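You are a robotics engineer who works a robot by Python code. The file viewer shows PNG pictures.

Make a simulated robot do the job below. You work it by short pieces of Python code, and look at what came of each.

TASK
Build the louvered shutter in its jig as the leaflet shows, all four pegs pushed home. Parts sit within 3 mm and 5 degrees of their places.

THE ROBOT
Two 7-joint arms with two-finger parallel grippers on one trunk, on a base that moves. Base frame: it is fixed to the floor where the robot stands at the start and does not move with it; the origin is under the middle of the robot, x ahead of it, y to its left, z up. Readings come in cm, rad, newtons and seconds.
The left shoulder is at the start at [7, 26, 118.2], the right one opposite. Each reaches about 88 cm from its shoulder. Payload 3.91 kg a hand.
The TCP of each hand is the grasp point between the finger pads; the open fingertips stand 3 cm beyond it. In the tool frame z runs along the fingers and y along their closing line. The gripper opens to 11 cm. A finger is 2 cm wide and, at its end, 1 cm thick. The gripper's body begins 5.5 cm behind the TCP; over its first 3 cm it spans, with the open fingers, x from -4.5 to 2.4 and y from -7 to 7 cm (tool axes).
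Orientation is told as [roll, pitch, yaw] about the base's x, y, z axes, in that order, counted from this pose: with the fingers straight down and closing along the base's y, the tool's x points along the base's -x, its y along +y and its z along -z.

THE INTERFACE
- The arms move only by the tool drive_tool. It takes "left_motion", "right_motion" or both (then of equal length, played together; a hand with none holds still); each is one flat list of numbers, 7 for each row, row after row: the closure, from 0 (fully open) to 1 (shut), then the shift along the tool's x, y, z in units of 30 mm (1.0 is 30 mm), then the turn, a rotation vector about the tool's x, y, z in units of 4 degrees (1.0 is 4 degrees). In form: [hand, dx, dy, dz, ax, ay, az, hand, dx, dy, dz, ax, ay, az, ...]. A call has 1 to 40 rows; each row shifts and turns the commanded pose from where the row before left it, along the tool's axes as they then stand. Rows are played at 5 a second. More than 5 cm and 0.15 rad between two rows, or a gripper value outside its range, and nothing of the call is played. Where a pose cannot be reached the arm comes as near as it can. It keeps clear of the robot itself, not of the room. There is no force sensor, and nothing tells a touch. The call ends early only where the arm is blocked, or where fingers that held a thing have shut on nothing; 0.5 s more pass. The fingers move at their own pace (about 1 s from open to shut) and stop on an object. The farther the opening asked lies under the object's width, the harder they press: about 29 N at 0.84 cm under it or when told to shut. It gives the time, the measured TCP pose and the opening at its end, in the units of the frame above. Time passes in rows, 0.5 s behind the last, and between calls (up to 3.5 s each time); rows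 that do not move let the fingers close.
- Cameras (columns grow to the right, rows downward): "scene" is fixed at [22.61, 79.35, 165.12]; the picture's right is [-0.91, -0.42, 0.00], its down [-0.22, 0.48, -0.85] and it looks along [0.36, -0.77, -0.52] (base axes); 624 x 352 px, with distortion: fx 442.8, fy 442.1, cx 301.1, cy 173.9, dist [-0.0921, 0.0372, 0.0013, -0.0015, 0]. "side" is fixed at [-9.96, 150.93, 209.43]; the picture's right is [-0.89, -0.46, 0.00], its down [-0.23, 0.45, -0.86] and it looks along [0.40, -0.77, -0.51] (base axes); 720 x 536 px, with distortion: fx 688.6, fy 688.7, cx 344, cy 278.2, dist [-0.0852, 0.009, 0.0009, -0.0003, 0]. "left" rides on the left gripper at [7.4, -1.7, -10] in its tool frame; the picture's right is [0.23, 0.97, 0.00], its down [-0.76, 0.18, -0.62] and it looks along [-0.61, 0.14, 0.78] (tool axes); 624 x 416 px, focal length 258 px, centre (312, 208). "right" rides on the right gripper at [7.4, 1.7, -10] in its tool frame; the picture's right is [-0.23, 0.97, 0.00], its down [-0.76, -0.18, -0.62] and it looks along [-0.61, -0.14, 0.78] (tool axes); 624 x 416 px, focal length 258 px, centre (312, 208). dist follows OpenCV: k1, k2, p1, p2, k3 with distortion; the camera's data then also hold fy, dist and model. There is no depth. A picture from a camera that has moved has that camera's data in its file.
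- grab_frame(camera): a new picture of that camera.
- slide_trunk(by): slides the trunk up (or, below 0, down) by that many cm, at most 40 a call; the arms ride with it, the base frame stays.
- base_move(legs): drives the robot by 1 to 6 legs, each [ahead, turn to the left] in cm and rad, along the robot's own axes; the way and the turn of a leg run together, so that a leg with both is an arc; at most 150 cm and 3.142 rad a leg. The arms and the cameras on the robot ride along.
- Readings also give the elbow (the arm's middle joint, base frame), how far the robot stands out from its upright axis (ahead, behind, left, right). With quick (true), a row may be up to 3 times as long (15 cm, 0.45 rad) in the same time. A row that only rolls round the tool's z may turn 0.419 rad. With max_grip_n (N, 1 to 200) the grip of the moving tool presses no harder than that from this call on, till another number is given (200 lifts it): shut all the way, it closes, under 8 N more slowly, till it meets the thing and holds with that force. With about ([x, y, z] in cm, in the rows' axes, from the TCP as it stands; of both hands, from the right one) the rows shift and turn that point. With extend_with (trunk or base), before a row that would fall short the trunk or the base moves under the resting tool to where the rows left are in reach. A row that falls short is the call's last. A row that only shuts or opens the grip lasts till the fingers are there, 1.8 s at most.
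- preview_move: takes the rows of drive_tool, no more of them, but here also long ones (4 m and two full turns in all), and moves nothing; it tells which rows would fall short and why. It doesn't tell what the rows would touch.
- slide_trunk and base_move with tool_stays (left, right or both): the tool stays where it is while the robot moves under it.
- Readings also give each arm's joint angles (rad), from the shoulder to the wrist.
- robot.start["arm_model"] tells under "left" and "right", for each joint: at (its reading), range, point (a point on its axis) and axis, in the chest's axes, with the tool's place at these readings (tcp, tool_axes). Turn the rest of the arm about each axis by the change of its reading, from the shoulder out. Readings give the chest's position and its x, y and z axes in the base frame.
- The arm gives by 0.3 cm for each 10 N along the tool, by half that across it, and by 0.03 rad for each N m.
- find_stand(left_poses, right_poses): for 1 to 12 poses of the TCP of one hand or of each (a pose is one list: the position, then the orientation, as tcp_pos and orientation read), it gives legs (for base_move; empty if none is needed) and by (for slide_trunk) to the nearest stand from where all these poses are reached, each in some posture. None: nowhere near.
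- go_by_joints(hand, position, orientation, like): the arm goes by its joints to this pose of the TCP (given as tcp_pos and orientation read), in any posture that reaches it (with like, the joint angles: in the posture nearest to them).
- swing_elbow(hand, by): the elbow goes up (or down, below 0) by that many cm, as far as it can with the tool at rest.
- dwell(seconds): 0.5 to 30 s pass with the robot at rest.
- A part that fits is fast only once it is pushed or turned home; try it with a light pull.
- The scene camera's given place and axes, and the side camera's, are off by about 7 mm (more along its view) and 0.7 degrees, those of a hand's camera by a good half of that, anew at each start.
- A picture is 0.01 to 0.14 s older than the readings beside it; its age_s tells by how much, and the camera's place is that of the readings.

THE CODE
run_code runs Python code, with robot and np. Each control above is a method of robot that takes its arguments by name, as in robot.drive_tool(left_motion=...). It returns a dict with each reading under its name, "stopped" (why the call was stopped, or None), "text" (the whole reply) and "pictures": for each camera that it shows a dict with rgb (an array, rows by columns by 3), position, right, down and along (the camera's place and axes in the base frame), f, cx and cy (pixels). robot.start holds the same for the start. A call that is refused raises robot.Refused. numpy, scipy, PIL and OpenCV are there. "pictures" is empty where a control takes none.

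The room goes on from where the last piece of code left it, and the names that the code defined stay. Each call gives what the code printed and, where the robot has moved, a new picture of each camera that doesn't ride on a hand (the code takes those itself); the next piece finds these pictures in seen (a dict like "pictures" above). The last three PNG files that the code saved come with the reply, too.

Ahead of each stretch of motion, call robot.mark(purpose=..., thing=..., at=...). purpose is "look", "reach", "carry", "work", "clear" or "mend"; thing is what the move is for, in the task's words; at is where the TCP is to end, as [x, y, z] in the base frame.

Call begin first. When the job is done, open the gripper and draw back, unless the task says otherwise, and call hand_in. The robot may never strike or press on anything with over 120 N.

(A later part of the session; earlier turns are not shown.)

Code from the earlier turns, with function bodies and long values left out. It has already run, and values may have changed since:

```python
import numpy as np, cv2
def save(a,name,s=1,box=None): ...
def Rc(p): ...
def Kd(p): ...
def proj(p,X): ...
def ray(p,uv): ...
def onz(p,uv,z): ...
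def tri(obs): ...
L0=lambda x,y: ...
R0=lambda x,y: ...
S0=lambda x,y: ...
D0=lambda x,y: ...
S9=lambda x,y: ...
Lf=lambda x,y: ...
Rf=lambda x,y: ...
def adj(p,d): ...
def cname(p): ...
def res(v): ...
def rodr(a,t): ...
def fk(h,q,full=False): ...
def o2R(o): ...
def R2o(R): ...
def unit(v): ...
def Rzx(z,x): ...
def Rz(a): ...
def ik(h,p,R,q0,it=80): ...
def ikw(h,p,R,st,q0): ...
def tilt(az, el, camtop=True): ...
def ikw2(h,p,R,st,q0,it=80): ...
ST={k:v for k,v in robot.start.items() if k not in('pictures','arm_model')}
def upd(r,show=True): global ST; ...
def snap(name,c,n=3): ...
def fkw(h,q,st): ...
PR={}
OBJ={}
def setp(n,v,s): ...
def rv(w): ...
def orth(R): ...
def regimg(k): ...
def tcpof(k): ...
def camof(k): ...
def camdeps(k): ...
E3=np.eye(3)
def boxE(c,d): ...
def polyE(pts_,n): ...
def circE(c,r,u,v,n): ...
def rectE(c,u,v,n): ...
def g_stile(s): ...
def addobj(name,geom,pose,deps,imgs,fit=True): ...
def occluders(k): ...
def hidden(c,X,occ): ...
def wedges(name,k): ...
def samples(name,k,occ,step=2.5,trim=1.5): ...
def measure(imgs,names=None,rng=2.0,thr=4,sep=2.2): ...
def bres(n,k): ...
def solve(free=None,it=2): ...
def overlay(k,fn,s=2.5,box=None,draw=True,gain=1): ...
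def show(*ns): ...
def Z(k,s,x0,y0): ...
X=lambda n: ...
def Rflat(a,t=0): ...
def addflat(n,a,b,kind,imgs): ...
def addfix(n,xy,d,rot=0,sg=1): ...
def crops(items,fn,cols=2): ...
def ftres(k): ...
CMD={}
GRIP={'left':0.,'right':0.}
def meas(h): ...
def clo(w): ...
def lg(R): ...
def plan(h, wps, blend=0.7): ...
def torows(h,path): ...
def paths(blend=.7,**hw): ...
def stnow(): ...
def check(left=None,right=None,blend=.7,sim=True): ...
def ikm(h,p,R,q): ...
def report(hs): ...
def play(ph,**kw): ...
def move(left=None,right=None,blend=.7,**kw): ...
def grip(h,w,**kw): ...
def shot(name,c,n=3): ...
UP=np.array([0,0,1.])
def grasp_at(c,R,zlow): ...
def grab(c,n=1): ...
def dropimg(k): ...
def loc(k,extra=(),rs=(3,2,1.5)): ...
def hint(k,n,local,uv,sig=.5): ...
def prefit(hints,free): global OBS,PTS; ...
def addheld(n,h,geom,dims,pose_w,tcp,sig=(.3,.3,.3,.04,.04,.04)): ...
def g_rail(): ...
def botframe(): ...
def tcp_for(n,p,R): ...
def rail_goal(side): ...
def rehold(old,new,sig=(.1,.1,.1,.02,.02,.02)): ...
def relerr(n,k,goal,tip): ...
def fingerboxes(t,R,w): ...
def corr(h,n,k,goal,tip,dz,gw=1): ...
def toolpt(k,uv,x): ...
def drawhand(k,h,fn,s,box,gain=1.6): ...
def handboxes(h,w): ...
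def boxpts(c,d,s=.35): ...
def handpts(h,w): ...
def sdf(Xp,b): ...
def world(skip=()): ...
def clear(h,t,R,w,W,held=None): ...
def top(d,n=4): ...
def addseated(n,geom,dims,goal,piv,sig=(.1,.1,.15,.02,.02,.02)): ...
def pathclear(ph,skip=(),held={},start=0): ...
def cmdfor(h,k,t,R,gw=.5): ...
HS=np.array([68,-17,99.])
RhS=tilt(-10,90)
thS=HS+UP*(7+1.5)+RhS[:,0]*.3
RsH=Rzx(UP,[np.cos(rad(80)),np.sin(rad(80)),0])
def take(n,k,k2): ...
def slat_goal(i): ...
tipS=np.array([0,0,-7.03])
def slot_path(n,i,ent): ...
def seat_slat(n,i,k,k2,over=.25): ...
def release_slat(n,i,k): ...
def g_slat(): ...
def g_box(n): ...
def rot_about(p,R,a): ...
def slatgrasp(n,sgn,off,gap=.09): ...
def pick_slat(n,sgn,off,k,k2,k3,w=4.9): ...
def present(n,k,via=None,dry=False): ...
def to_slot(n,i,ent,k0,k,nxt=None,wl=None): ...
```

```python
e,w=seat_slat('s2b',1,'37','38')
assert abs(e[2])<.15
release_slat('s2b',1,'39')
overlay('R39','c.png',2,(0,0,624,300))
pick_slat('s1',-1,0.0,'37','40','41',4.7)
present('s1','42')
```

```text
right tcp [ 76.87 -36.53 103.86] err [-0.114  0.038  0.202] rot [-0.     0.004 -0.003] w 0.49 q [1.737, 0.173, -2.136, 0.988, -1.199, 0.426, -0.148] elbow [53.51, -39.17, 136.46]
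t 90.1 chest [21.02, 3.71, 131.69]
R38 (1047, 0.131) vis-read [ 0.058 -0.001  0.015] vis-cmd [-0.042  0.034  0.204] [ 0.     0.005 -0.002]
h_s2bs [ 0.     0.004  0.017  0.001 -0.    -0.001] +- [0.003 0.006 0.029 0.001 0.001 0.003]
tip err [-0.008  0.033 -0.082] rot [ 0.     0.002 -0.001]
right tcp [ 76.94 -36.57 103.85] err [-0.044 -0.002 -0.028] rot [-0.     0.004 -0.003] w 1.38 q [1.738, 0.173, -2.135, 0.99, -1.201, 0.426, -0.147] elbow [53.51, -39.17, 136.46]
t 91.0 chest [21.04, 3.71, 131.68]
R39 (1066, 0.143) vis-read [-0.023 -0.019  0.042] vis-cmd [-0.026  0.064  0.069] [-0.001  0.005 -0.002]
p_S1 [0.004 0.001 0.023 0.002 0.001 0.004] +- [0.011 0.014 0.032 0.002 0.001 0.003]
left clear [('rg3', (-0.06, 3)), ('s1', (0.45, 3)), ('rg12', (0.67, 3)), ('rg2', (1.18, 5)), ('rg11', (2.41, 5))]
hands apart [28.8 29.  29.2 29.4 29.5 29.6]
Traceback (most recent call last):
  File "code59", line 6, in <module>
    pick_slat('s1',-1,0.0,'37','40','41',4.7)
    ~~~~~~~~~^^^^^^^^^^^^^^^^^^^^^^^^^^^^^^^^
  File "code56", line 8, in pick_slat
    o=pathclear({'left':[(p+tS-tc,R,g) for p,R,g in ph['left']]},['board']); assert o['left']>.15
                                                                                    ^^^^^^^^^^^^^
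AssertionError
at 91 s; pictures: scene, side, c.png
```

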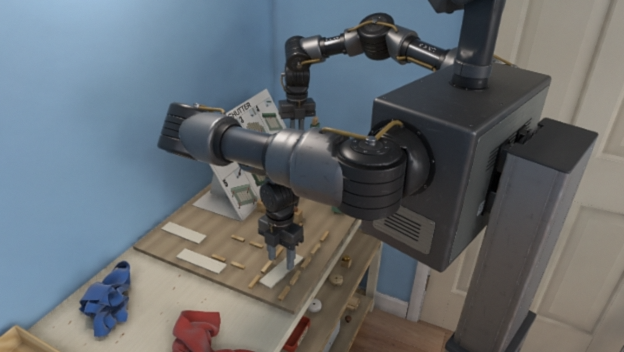

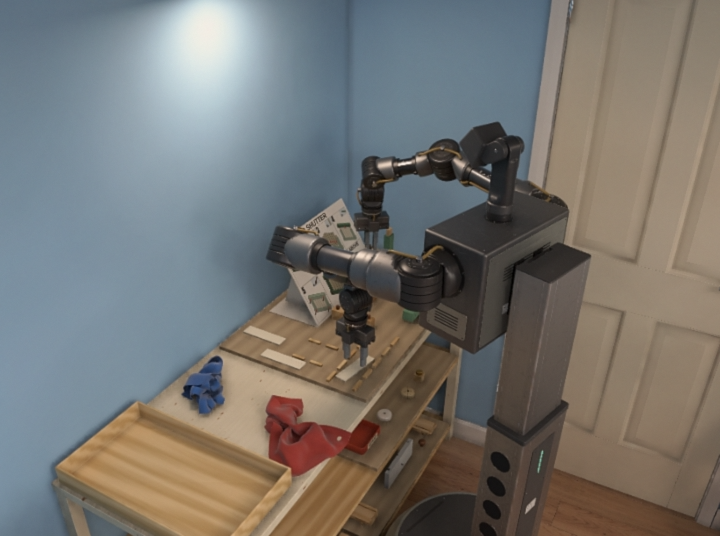

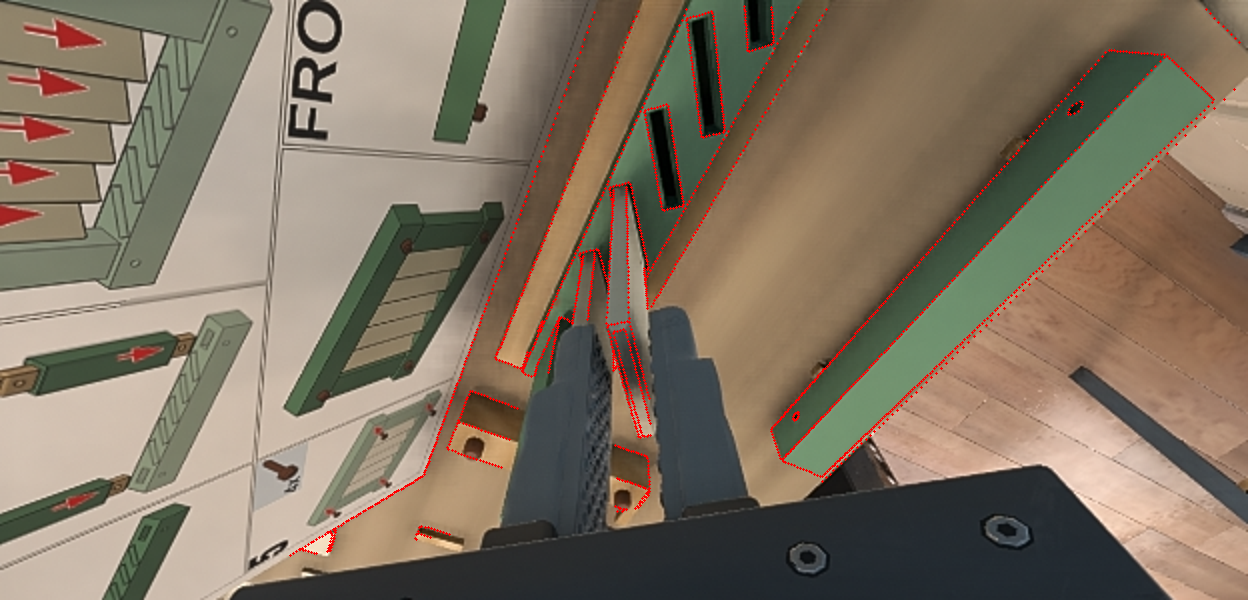

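```python
W=world(['board','s1']); sc={}
for off in(.5,1,1.5,2,2.5):
    d=clear('left',*slatgrasp('s1',-1,off),4.5,W); sc[off]=min(d.values()); print(off,top(d,3))
off=max(sc,key=sc.get)
pick_slat('s1',-1,off,'37','40','41',4.5)
present('s1','42')
```

```text
0.5 [('rg3', 0.13), ('rg12', 0.68), ('rg2', 0.83)]
1 [('rg3', 0.22), ('rg2', 0.59), ('rg12', 0.65)]
1.5 [('rg3', 0.3), ('rg2', 0.6), ('rg12', 0.66)]
2 [('rg11', 0.53), ('rg2', 0.59), ('rg3', 0.62)]
2.5 [('rg11', 0.33), ('rg2', 0.59), ('rg12', 0.65)]
left clear [('s1', (0.35, 4)), ('rg11', (0.53, 4)), ('rg2', (0.59, 6)), ('rg3', (0.63, 6)), ('rg12', (0.67, 6))]
hands apart [28.7 28.4 28.  27.8 27.9 28.1 28.1]
left tcp [61.74  2.06 86.43] err [-0.002  0.073  0.009] rot [-0.002  0.003  0.004] w 4.62 q [1.477, 0.182, -2.21, 1.922, -0.969, -0.3, -1.342] elbow [72.99, 18.18, 126.32]
t 92.6 chest [21.04, 3.73, 131.68]
L40 (695, 0.35) vis-read [ 0.035 -0.097  0.079] vis-cmd [0.03  0.024 0.059] [-0.     0.002  0.005]
slat in tool [-2.032 -0.065  2.746]
left tcp [61.68  1.91 86.48] err [-0.062 -0.077  0.059] rot [-0.     0.001  0.002] w 3.68 q [1.477, 0.18, -2.21, 1.922, -0.97, -0.3, -1.34] elbow [72.58, 18.1, 126.44]
t 93.4 chest [21.03, 3.7, 131.68]
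L41 (667, 0.285) vis-read [-0.03  -0.034  0.054] vis-cmd [-0.033 -0.035  0.058] [-0.001 -0.004 -0.001]
h_s1h [-0.004 -0.012  0.015  0.007  0.003  0.003] +- [0.009 0.007 0.034 0.013 0.006 0.001]
left clear [('rg4', (1.93, 2)), ('rg3', (2.11, 2)), ('rg11', (2.14, 2)), ('rg12', (2.23, 2)), ('rg2', (2.25, 2))]
right clear [('S2', (0.07, 5)), ('S1', (0.36, 5)), ('rL', (4.0, 5))]
hands apart [28.1 27.8 27.2 26.7 26.4 26.1 25.8 25.7 25.5 24.8 22.1 17.6 13.   8.4  4.3  2.   2.1  2. ]
18 every row is in reach
left tcp [ 68.33 -14.49 101.11] err [-0.092 -0.005  0.123] rot [-0.     0.002  0.001] w 3.68 q [1.0, 0.534, -1.737, 1.628, 0.248, 0.353, -2.107] elbow [68.16, 32.81, 112.8]
right tcp [ 68.35 -17.13 110.63] err [ 0.055 -0.078 -0.07 ] rot [-0.004 -0.004 -0.004] w 3.07 q [1.916, 0.077, -1.925, 1.635, -1.223, 0.319, -0.168] elbow [53.67, -34.79, 143.47]
t 97.7 chest [21.05, 3.73, 131.69]
L42 (1624, 0.151) vis-read [0.059 0.1   0.066] vis-cmd [-0.004  0.183  0.094] [0.    0.002 0.001]
R42 (1624, 0.151) vis-read [0.015 0.096 0.04 ] vis-cmd [0.03  0.078 0.003] [-0.004 -0.004 -0.003]
h_s1p [-0.005  0.006  0.03   0.005 -0.004 -0.003] +- [0.006 0.006 0.011 0.004 0.001 0.001]
at 98 s; pictures: scene, side, b.png, a.png
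```

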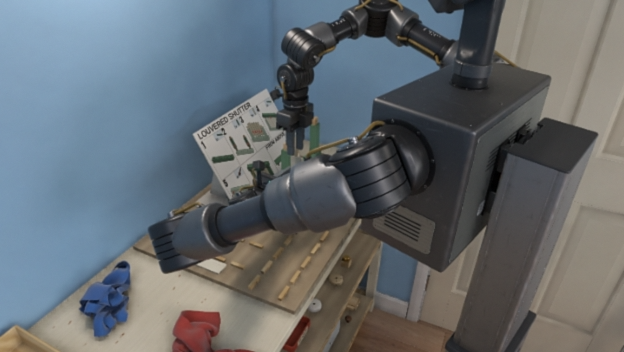

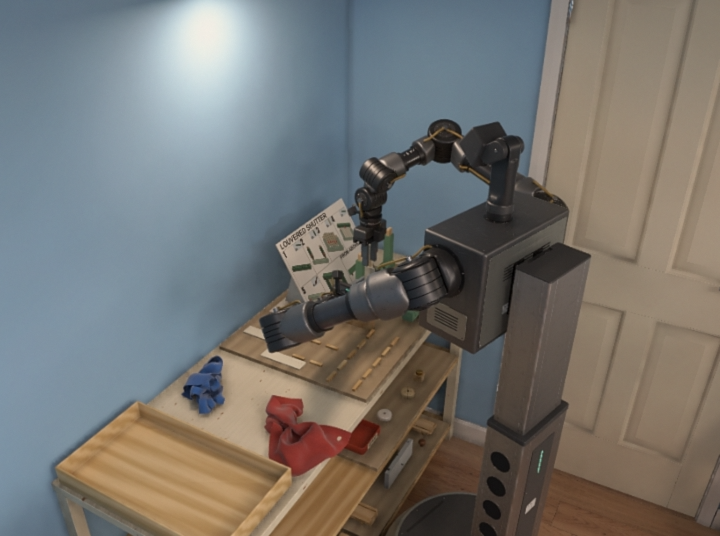

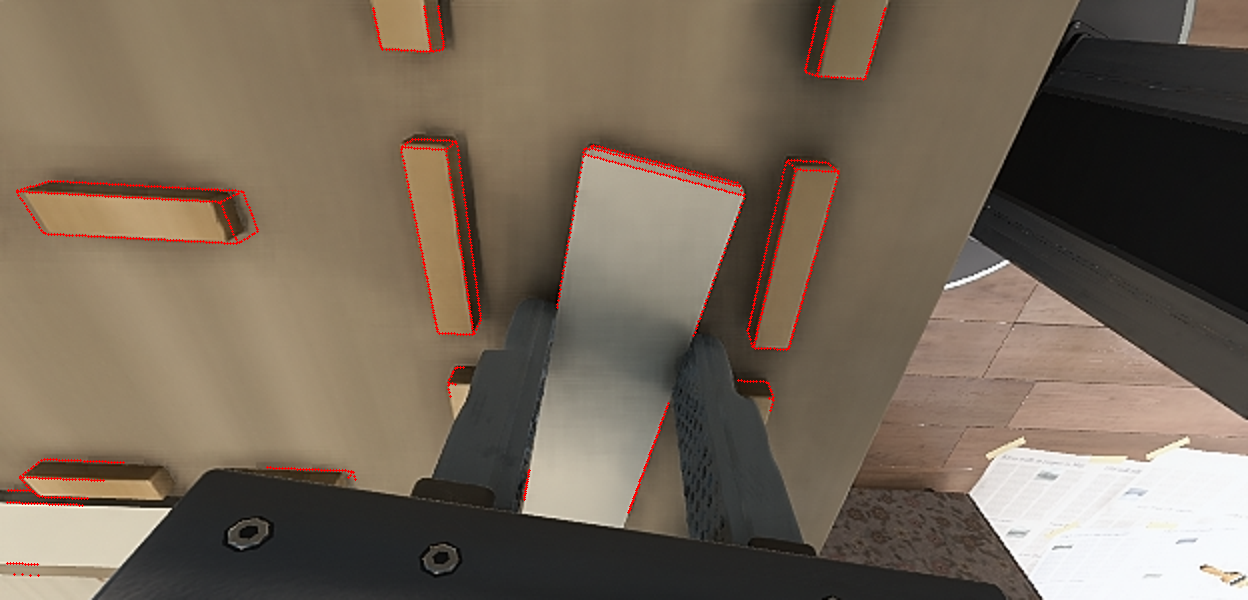

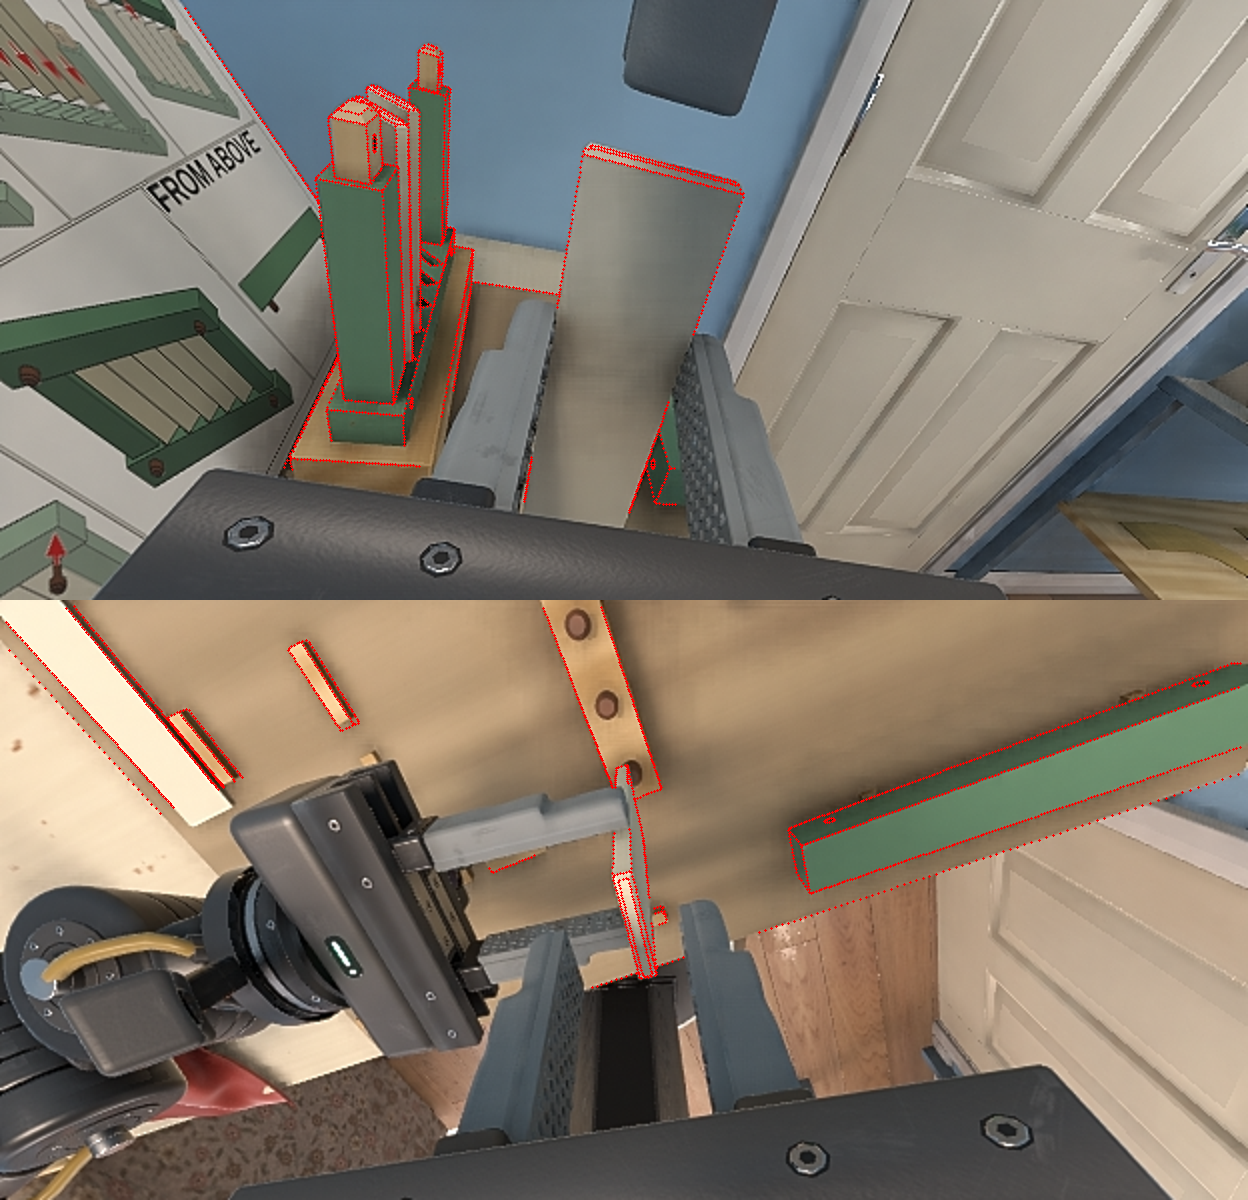

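```python
take('s1','42','43')
e,w=to_slot('s1',0,(-5,-1.5),'44','45',('s4',1,0.3))
```

```text
right tcp [ 68.25 -17.38 107.54] err [-0.051 -0.154  0.025] rot [ 0.002 -0.001 -0.   ] w 2.16 q [1.857, 0.082, -1.95, 1.628, -1.194, 0.271, -0.187] elbow [54.11, -35.32, 141.22]
t 99.0 chest [21.05, 3.72, 131.69]
L43 (1542, 0.148) vis-read [0.045 0.123 0.074] vis-cmd [0.001 0.201 0.103] [0.001 0.002 0.001]
R43 (1542, 0.148) vis-read [0.041 0.115 0.002] vis-cmd [ 0.003 -0.01   0.075] [ 0.001 -0.003 -0.001]
grip point in tool [-0.387 -0.099  2.245] [-0.003 -0.001  0.   ]
right tcp [ 68.37 -17.32 107.67] err [ 0.069 -0.094  0.155] rot [ 0.001 -0.001 -0.001] w 0.49 q [1.855, 0.08, -1.95, 1.628, -1.194, 0.271, -0.183] elbow [53.73, -35.16, 141.24]
t 99.5 chest [21.05, 3.72, 131.69]
left tcp [ 68.54 -14.51 101.15] err [ 0.118 -0.025  0.163] rot [ 0.001  0.002 -0.002] w 5.0 q [1.005, 0.534, -1.737, 1.625, 0.243, 0.36, -2.103] elbow [68.36, 32.61, 112.96]
t 100.3 chest [21.04, 3.71, 131.69]
L44 (1516, 0.207) vis-read [-0.022  0.126  0.112] vis-cmd [0.048 0.157 0.191] [ 0.002  0.002 -0.005]
R44 (1516, 0.207) vis-read [ 0.02   0.063 -0.053] vis-cmd [0.026 0.071 0.05 ] [ 0.002 -0.001 -0.001]
h_s1r [ 0.016 -0.011 -0.027 -0.002 -0.002  0.001] +- [0.009 0.006 0.01  0.001 0.001 0.004]
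left clear [('rg7', (1.95, 21)), ('s4', (2.09, 21)), ('board', (2.59, 21)), ('s5', (4.82, 21)), ('rg6', (7.23, 19))]
right clear [('bot', (0.37, 14)), ('S1', (0.78, 14)), ('jig', (2.63, 14)), ('S2', (3.72, 14)), ('peg1', (3.84, 0))]
hands apart [ 0.6  1.8  5.4  9.2 13.3 17.4 21.1 25.1 29.  31.5 32.7 33.5 34.6 35.9 36.6 37.4 38.4 39.4 40.3 41.1 41.5 41.5]
every row is in reach
left tcp [83.8  10.47 89.01] err [ 0.009 -0.004 -0.018] rot [-0.004  0.    -0.002] w 5.0 q [1.408, 0.483, -1.878, 1.311, -1.161, -0.044, -0.431] elbow [73.2, 29.2, 125.53]
right tcp [ 76.92 -39.91 105.8 ] err [ 0.123 -0.037 -0.012] rot [0.002 0.001 0.002] w 0.48 q [1.765, 0.206, -2.157, 0.939, -1.223, 0.468, -0.237] elbow [52.68, -40.42, 137.24]
t 105.2 chest [21.07, 3.72, 131.75]
L45 (2087, 0.246) vis-read [ 0.059 -0.097  0.225] vis-cmd [ 0.115 -0.034  0.205] [-0.001  0.005  0.001]
R45 (2087, 0.246) vis-read [-0.063 -0.041  0.073] vis-cmd [ 0.054 -0.029  0.059] [-0. -0.  0.]
h_s1r [ 0.021 -0.011 -0.018 -0.001 -0.002 -0.001] +- [0.006 0.004 0.006 0.001 0.001 0.003]
tip err [ 0.096 -0.079  1.97 ] rot [ 0.    -0.001  0.002]
at 105 s; pictures: scene, side, a.png, b.png
```

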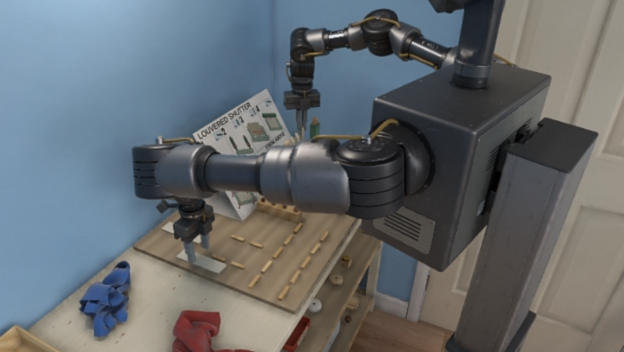

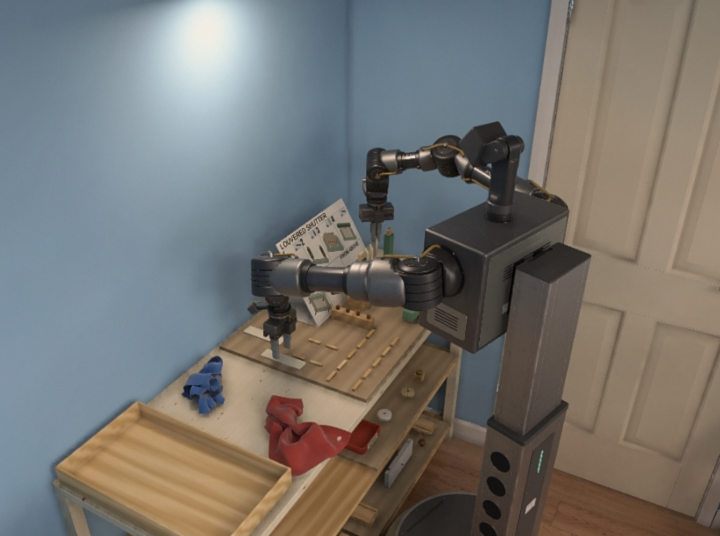

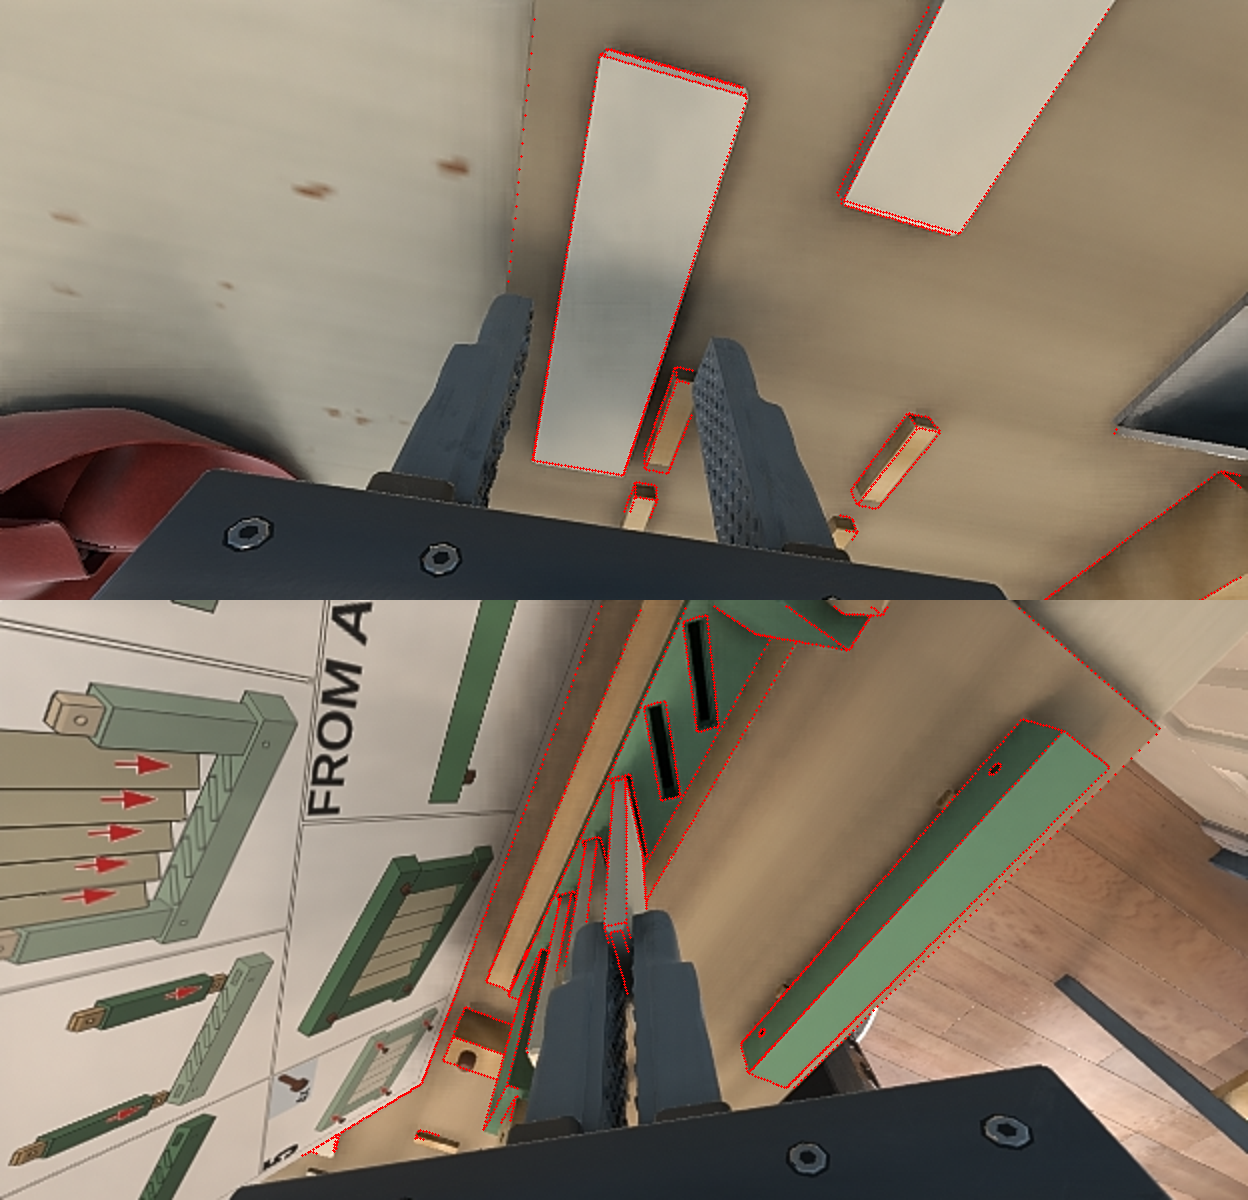

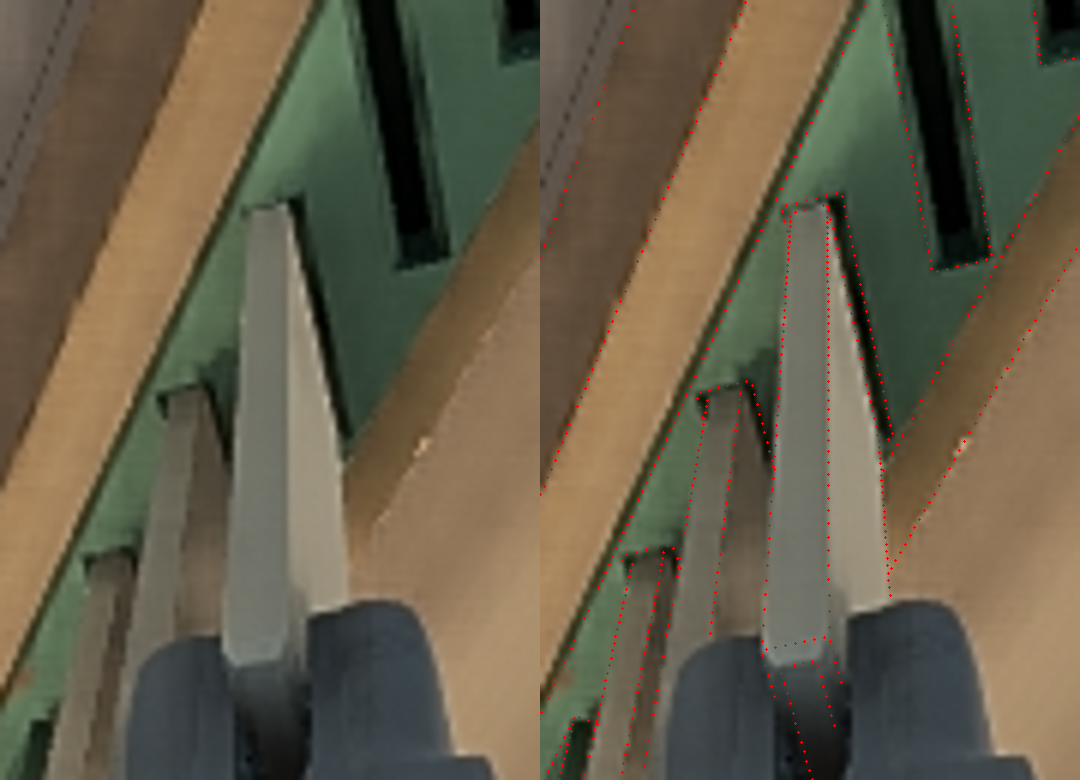

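```python
e,w=seat_slat('s1',0,'45','46')
assert abs(e[2])<.15
def release_slat(n,i,k):
    p,R=CMD['right']; robot.mark(purpose='clear',thing='slat',at=(p+UP*4).tolist())
    play({'right':[(p+UP*.2,R,1.),(p+UP*.2,R,clo(1.3))]}); OBJ[n+'s']['live']=False
    addseated('S%d'%i,g_slat,'d_slat',lambda:slat_goal(i),np.array([0,0,-6.2]),(.015,.015,.05,.03,.03,.01))
    shot('R'+k,'right'); loc('R'+k,['p_S%d'%i],(6,4,3,2,1.5))
release_slat('s1',0,'47')
overlay('R47','c.png',2,(0,0,624,300))
pick_slat('s4',1,0.3,'45','48','49')
present('s4','50')
```

```text
right tcp [ 76.7  -39.71 103.83] err [-0.01   0.08   0.238] rot [-0.002 -0.004  0.002] w 0.48 q [1.731, 0.213, -2.149, 0.953, -1.197, 0.431, -0.222] elbow [53.2, -40.37, 136.24]
t 107.1 chest [21.04, 3.71, 131.75]
R46 (1110, 0.139) vis-read [-0.042 -0.002  0.007] vis-cmd [-0.051  0.05   0.275] [-0.003 -0.005  0.001]
h_s1s [ 0.    -0.002  0.049  0.    -0.    -0.   ] +- [0.003 0.006 0.025 0.001 0.001 0.003]
tip err [-0.019  0.035 -0.085] rot [-0.002 -0.006  0.002]
right tcp [ 76.65 -39.67 103.75] err [-0.06   0.12  -0.042] rot [-0.002 -0.003  0.001] w 1.3 q [1.73, 0.215, -2.147, 0.956, -1.199, 0.428, -0.218] elbow [52.87, -40.35, 136.0]
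t 108.0 chest [21.07, 3.73, 131.74]
R47 (1068, 0.218) vis-read [-0.04  -0.063  0.011] vis-cmd [-0.11   0.108 -0.026] [-0.003 -0.002  0.001]
p_S0 [-0.015 -0.008  0.058  0.006 -0.002  0.002] +- [0.011 0.014 0.031 0.002 0.001 0.003]
left clear [('s4', (0.56, 5)), ('rg7', (0.93, 4)), ('s5', (4.32, 5)), ('rg6', (7.13, 3)), ('rg8', (8.37, 5))]
hands apart [41.  41.1 41.4 41.4 41.4 41.4]
left tcp [83.83 10.37 86.47] err [ 0.153 -0.137  0.147] rot [-0.004  0.001 -0.001] w 4.98 q [1.361, 0.463, -1.892, 1.251, -1.117, -0.052, -0.464] elbow [73.22, 28.63, 123.53]
t 109.3 chest [21.08, 3.71, 131.75]
L48 (675, 0.5) vis-read [ 0.114 -0.003  0.237] vis-cmd [ 0.229 -0.091  0.34 ] [0.001 0.009 0.001]
slat in tool [-0.398 -0.052  2.939]
left tcp [83.83 10.38 86.46] err [ 0.153 -0.127  0.137] rot [ 0.001  0.003 -0.   ] w 3.69 q [1.361, 0.459, -1.892, 1.248, -1.119, -0.051, -0.466] elbow [72.95, 28.49, 123.69]
t 110.3 chest [21.03, 3.72, 131.75]
L49 (611, 0.271) vis-read [ 0.065 -0.068  0.134] vis-cmd [ 0.186 -0.114  0.23 ] [0.    0.007 0.001]
h_s4h [-0.005  0.012 -0.08  -0.012  0.003  0.   ] +- [0.006 0.006 0.032 0.016 0.006 0.001]
left clear [('rg7', (1.73, 2)), ('rg6', (1.85, 2)), ('board', (2.39, 2)), ('peg1', (3.57, 20)), ('rg5', (3.73, 12))]
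right clear [('S1', (0.23, 9)), ('S0', (0.32, 9)), ('S2', (3.18, 9)), ('rL', (5.01, 16)), ('rR', (6.75, 9))]
hands apart [41.4 41.4 41.  40.5 39.7 38.8 37.8 36.8 36.  34.4 32.4 31.  29.6 27.8 24.8 20.6 16.1 12.   7.8  3.7  1.8  2.1  2. ]
23 every row is in reach
left tcp [ 68.48 -14.44  99.55] err [ 0.088 -0.056  0.17 ] rot [0.002 0.004 0.007] w 3.69 q [0.986, 0.524, -1.765, 1.602, 0.281, 0.344, -2.121] elbow [68.02, 32.26, 112.12]
right tcp [ 68.14 -16.92 110.73] err [-0.155  0.132  0.03 ] rot [-0.002 -0.003  0.002] w 3.1 q [1.913, 0.08, -1.918, 1.641, -1.229, 0.314, -0.169] elbow [53.36, -35.11, 143.26]
t 115.6 chest [21.06, 3.59, 131.71]
L50 (1522, 0.161) vis-read [-0.065  0.172  0.098] vis-cmd [0.01  0.148 0.123] [0.001 0.004 0.003]
R50 (1522, 0.161) vis-read [ 0.06  -0.005 -0.025] vis-cmd [-0.089  0.144 -0.002] [-0.002 -0.005  0.001]
h_s4p [-0.017 -0.011 -0.058  0.02  -0.012  0.   ] +- [0.005 0.005 0.012 0.004 0.001 0.001]
at 116 s; pictures: scene, side, c.png, b.png, a.png
```

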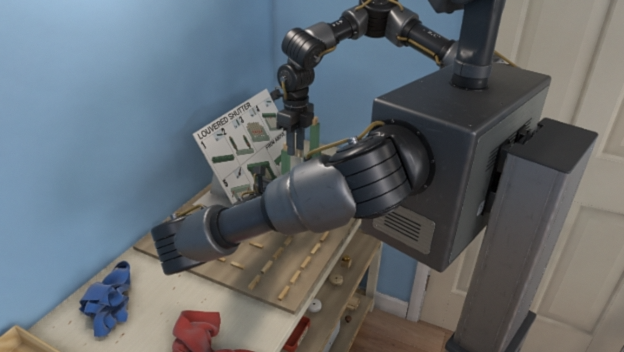

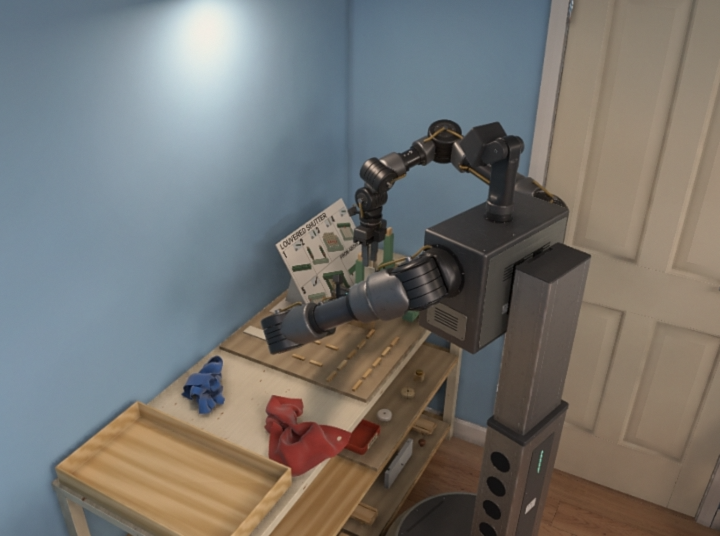

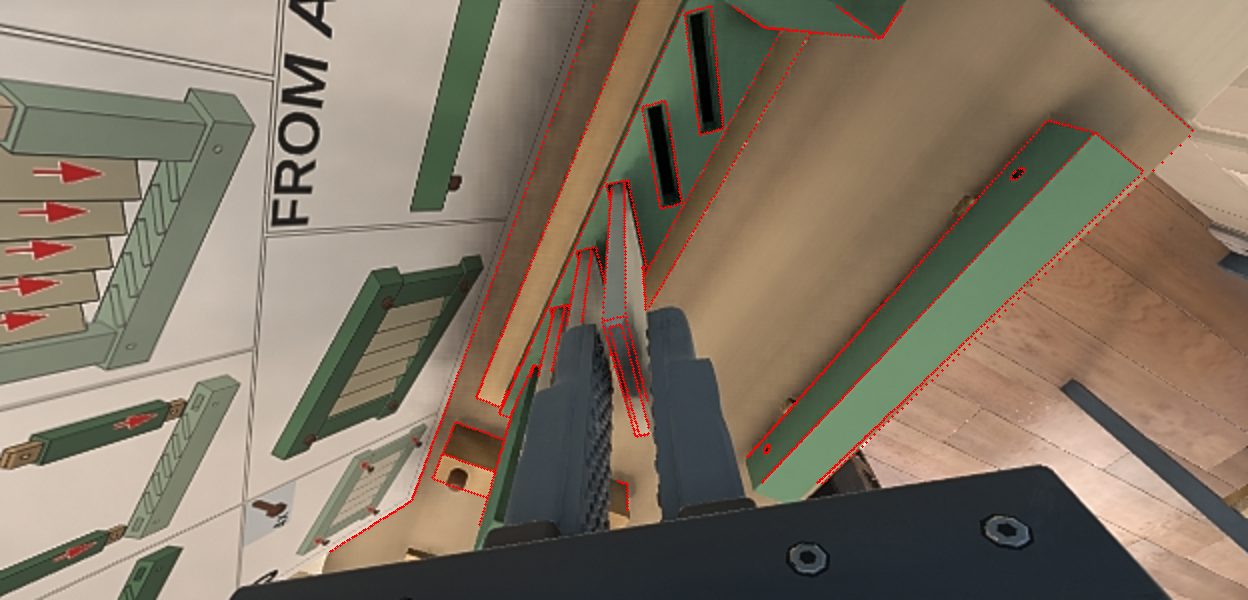

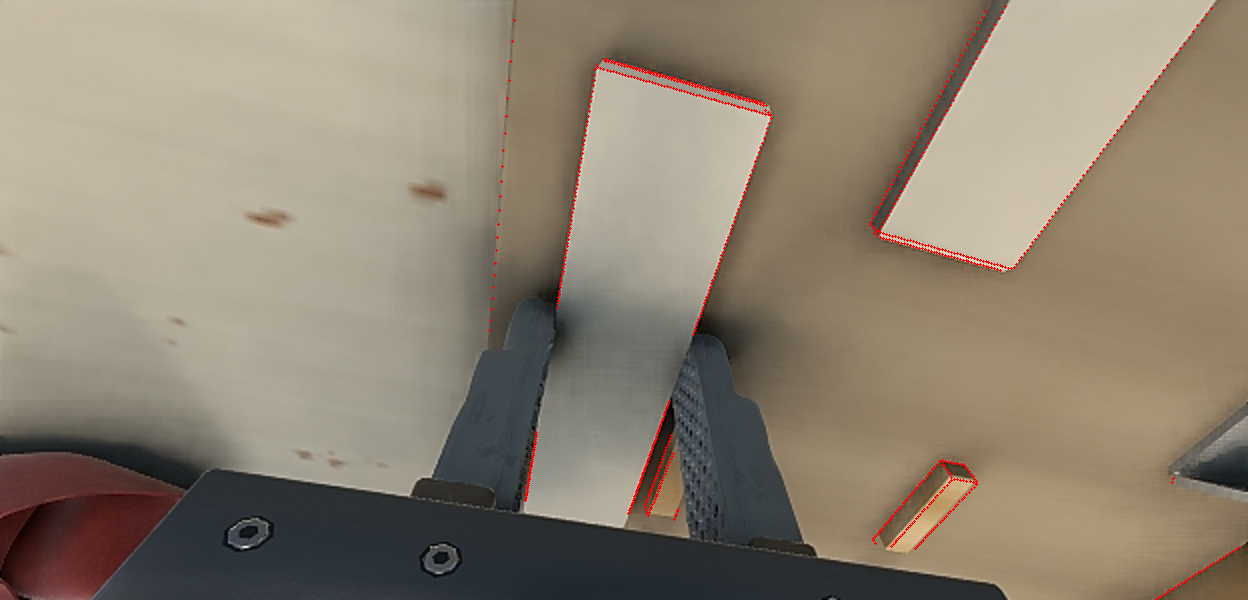

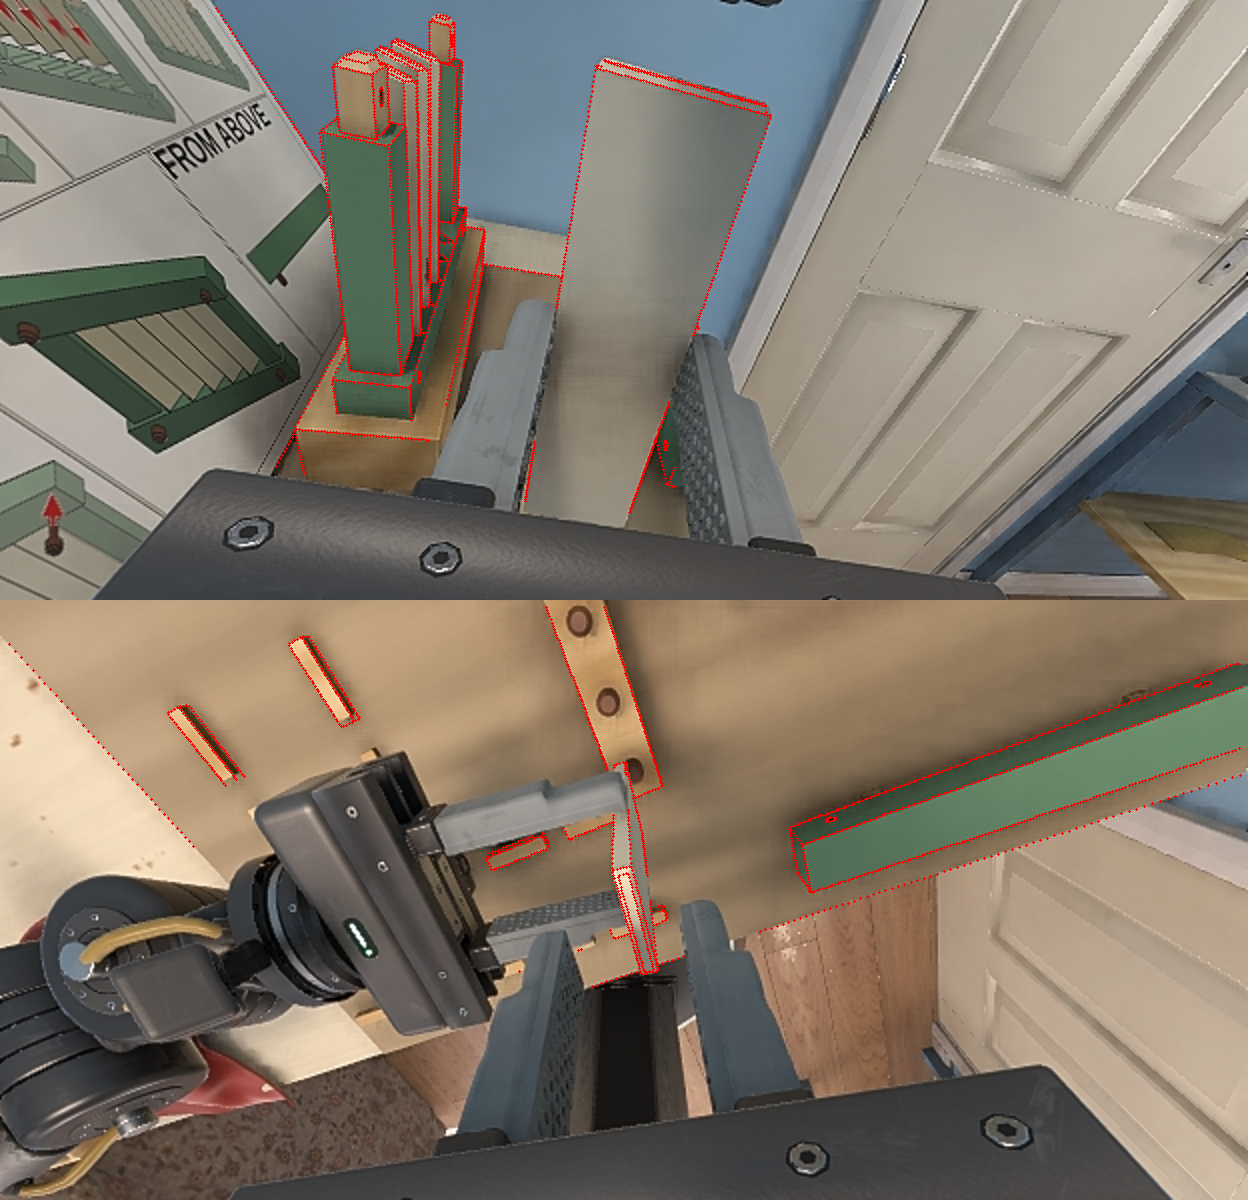

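```python
take('s4','50','51')
e,w=to_slot('s4',-1,(-5,-1.0),'52','53',('s5',1,-3.8))
```

```text
right tcp [ 68.38 -17.42 107.54] err [-0.075 -0.11   0.005] rot [ 0.001  0.001 -0.004] w 1.98 q [1.866, 0.082, -1.965, 1.627, -1.175, 0.283, -0.199] elbow [53.96, -35.33, 141.69]
t 116.8 chest [21.05, 3.61, 131.68]
L51 (1459, 0.218) vis-read [-0.036  0.158  0.086] vis-cmd [0.027 0.164 0.113] [0.002 0.004 0.002]
R51 (1459, 0.218) vis-read [ 0.006  0.096 -0.002] vis-cmd [-0.044  0.025  0.056] [ 0.     0.001 -0.004]
grip point in tool [-0.442 -0.123  2.253] [-0.001  0.003 -0.004]
right tcp [ 68.43 -17.42 107.5 ] err [-0.025 -0.11  -0.035] rot [ 0.003  0.    -0.006] w 0.48 q [1.864, 0.082, -1.963, 1.625, -1.173, 0.283, -0.199] elbow [53.96, -35.33, 141.69]
t 117.6 chest [21.05, 3.57, 131.68]
left tcp [ 68.53 -14.45  99.52] err [ 0.138 -0.066  0.14 ] rot [ 0.001  0.004 -0.006] w 5.0 q [0.99, 0.522, -1.765, 1.595, 0.278, 0.356, -2.117] elbow [68.28, 32.35, 112.27]
t 118.4 chest [21.05, 3.59, 131.68]
L52 (1582, 0.238) vis-read [-0.041  0.139  0.05 ] vis-cmd [0.093 0.113 0.067] [ 0.002  0.004 -0.006]
R52 (1582, 0.238) vis-read [0.018 0.093 0.017] vis-cmd [0.001 0.012 0.03 ] [ 0.     0.001 -0.004]
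h_s4r [ 0.009 -0.036  0.01   0.002  0.003 -0.001] +- [0.008 0.006 0.01  0.001 0.001 0.004]
left clear [('s5', (2.09, 21)), ('board', (2.59, 21)), ('leaf', (4.65, 15)), ('wallB', (4.88, 21)), ('rg8', (8.3, 18))]
right clear [('bot', (0.37, 14)), ('S0', (0.72, 14)), ('jig', (2.63, 14)), ('rR', (3.27, 10)), ('S1', (3.66, 6))]
hands apart [ 0.6  1.9  5.7  9.5 13.3 17.2 21.1 25.  28.7 31.5 32.6 33.1 33.8 34.3 34.7 35.4 36.4 37.2 37.8 38.3 38.2 38.2]
every row is in reach
left tcp [91.72  2.99 89.16] err [0.143 0.156 0.132] rot [-0.003  0.    -0.003] w 5.0 q [1.365, 0.007, -2.107, 0.351, -1.157, 0.414, -0.805] elbow [69.66, 12.02, 122.63]
right tcp [ 76.77 -43.11 105.66] err [ 0.     0.129 -0.195] rot [-0.002 -0.004  0.001] w 0.48 q [1.756, 0.218, -2.206, 0.857, -1.218, 0.52, -0.323] elbow [52.61, -40.63, 136.7]
t 123.3 chest [21.2, 3.67, 131.79]
L53 (1717, 0.234) vis-read [ 0.056 -0.053  0.026] vis-cmd [0.195 0.172 0.098] [-0.007 -0.    -0.002]
R53 (1717, 0.234) vis-read [-0.06  -0.015 -0.013] vis-cmd [-0.072  0.103 -0.169] [ 0.001  0.    -0.001]
h_s4r [ 0.012 -0.027  0.012  0.001  0.003  0.   ] +- [0.005 0.004 0.006 0.001 0.001 0.003]
tip err [-0.056  0.052  1.749] rot [-0.     0.001 -0.002]
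at 123 s; pictures: scene, side, a.png, b.png
```

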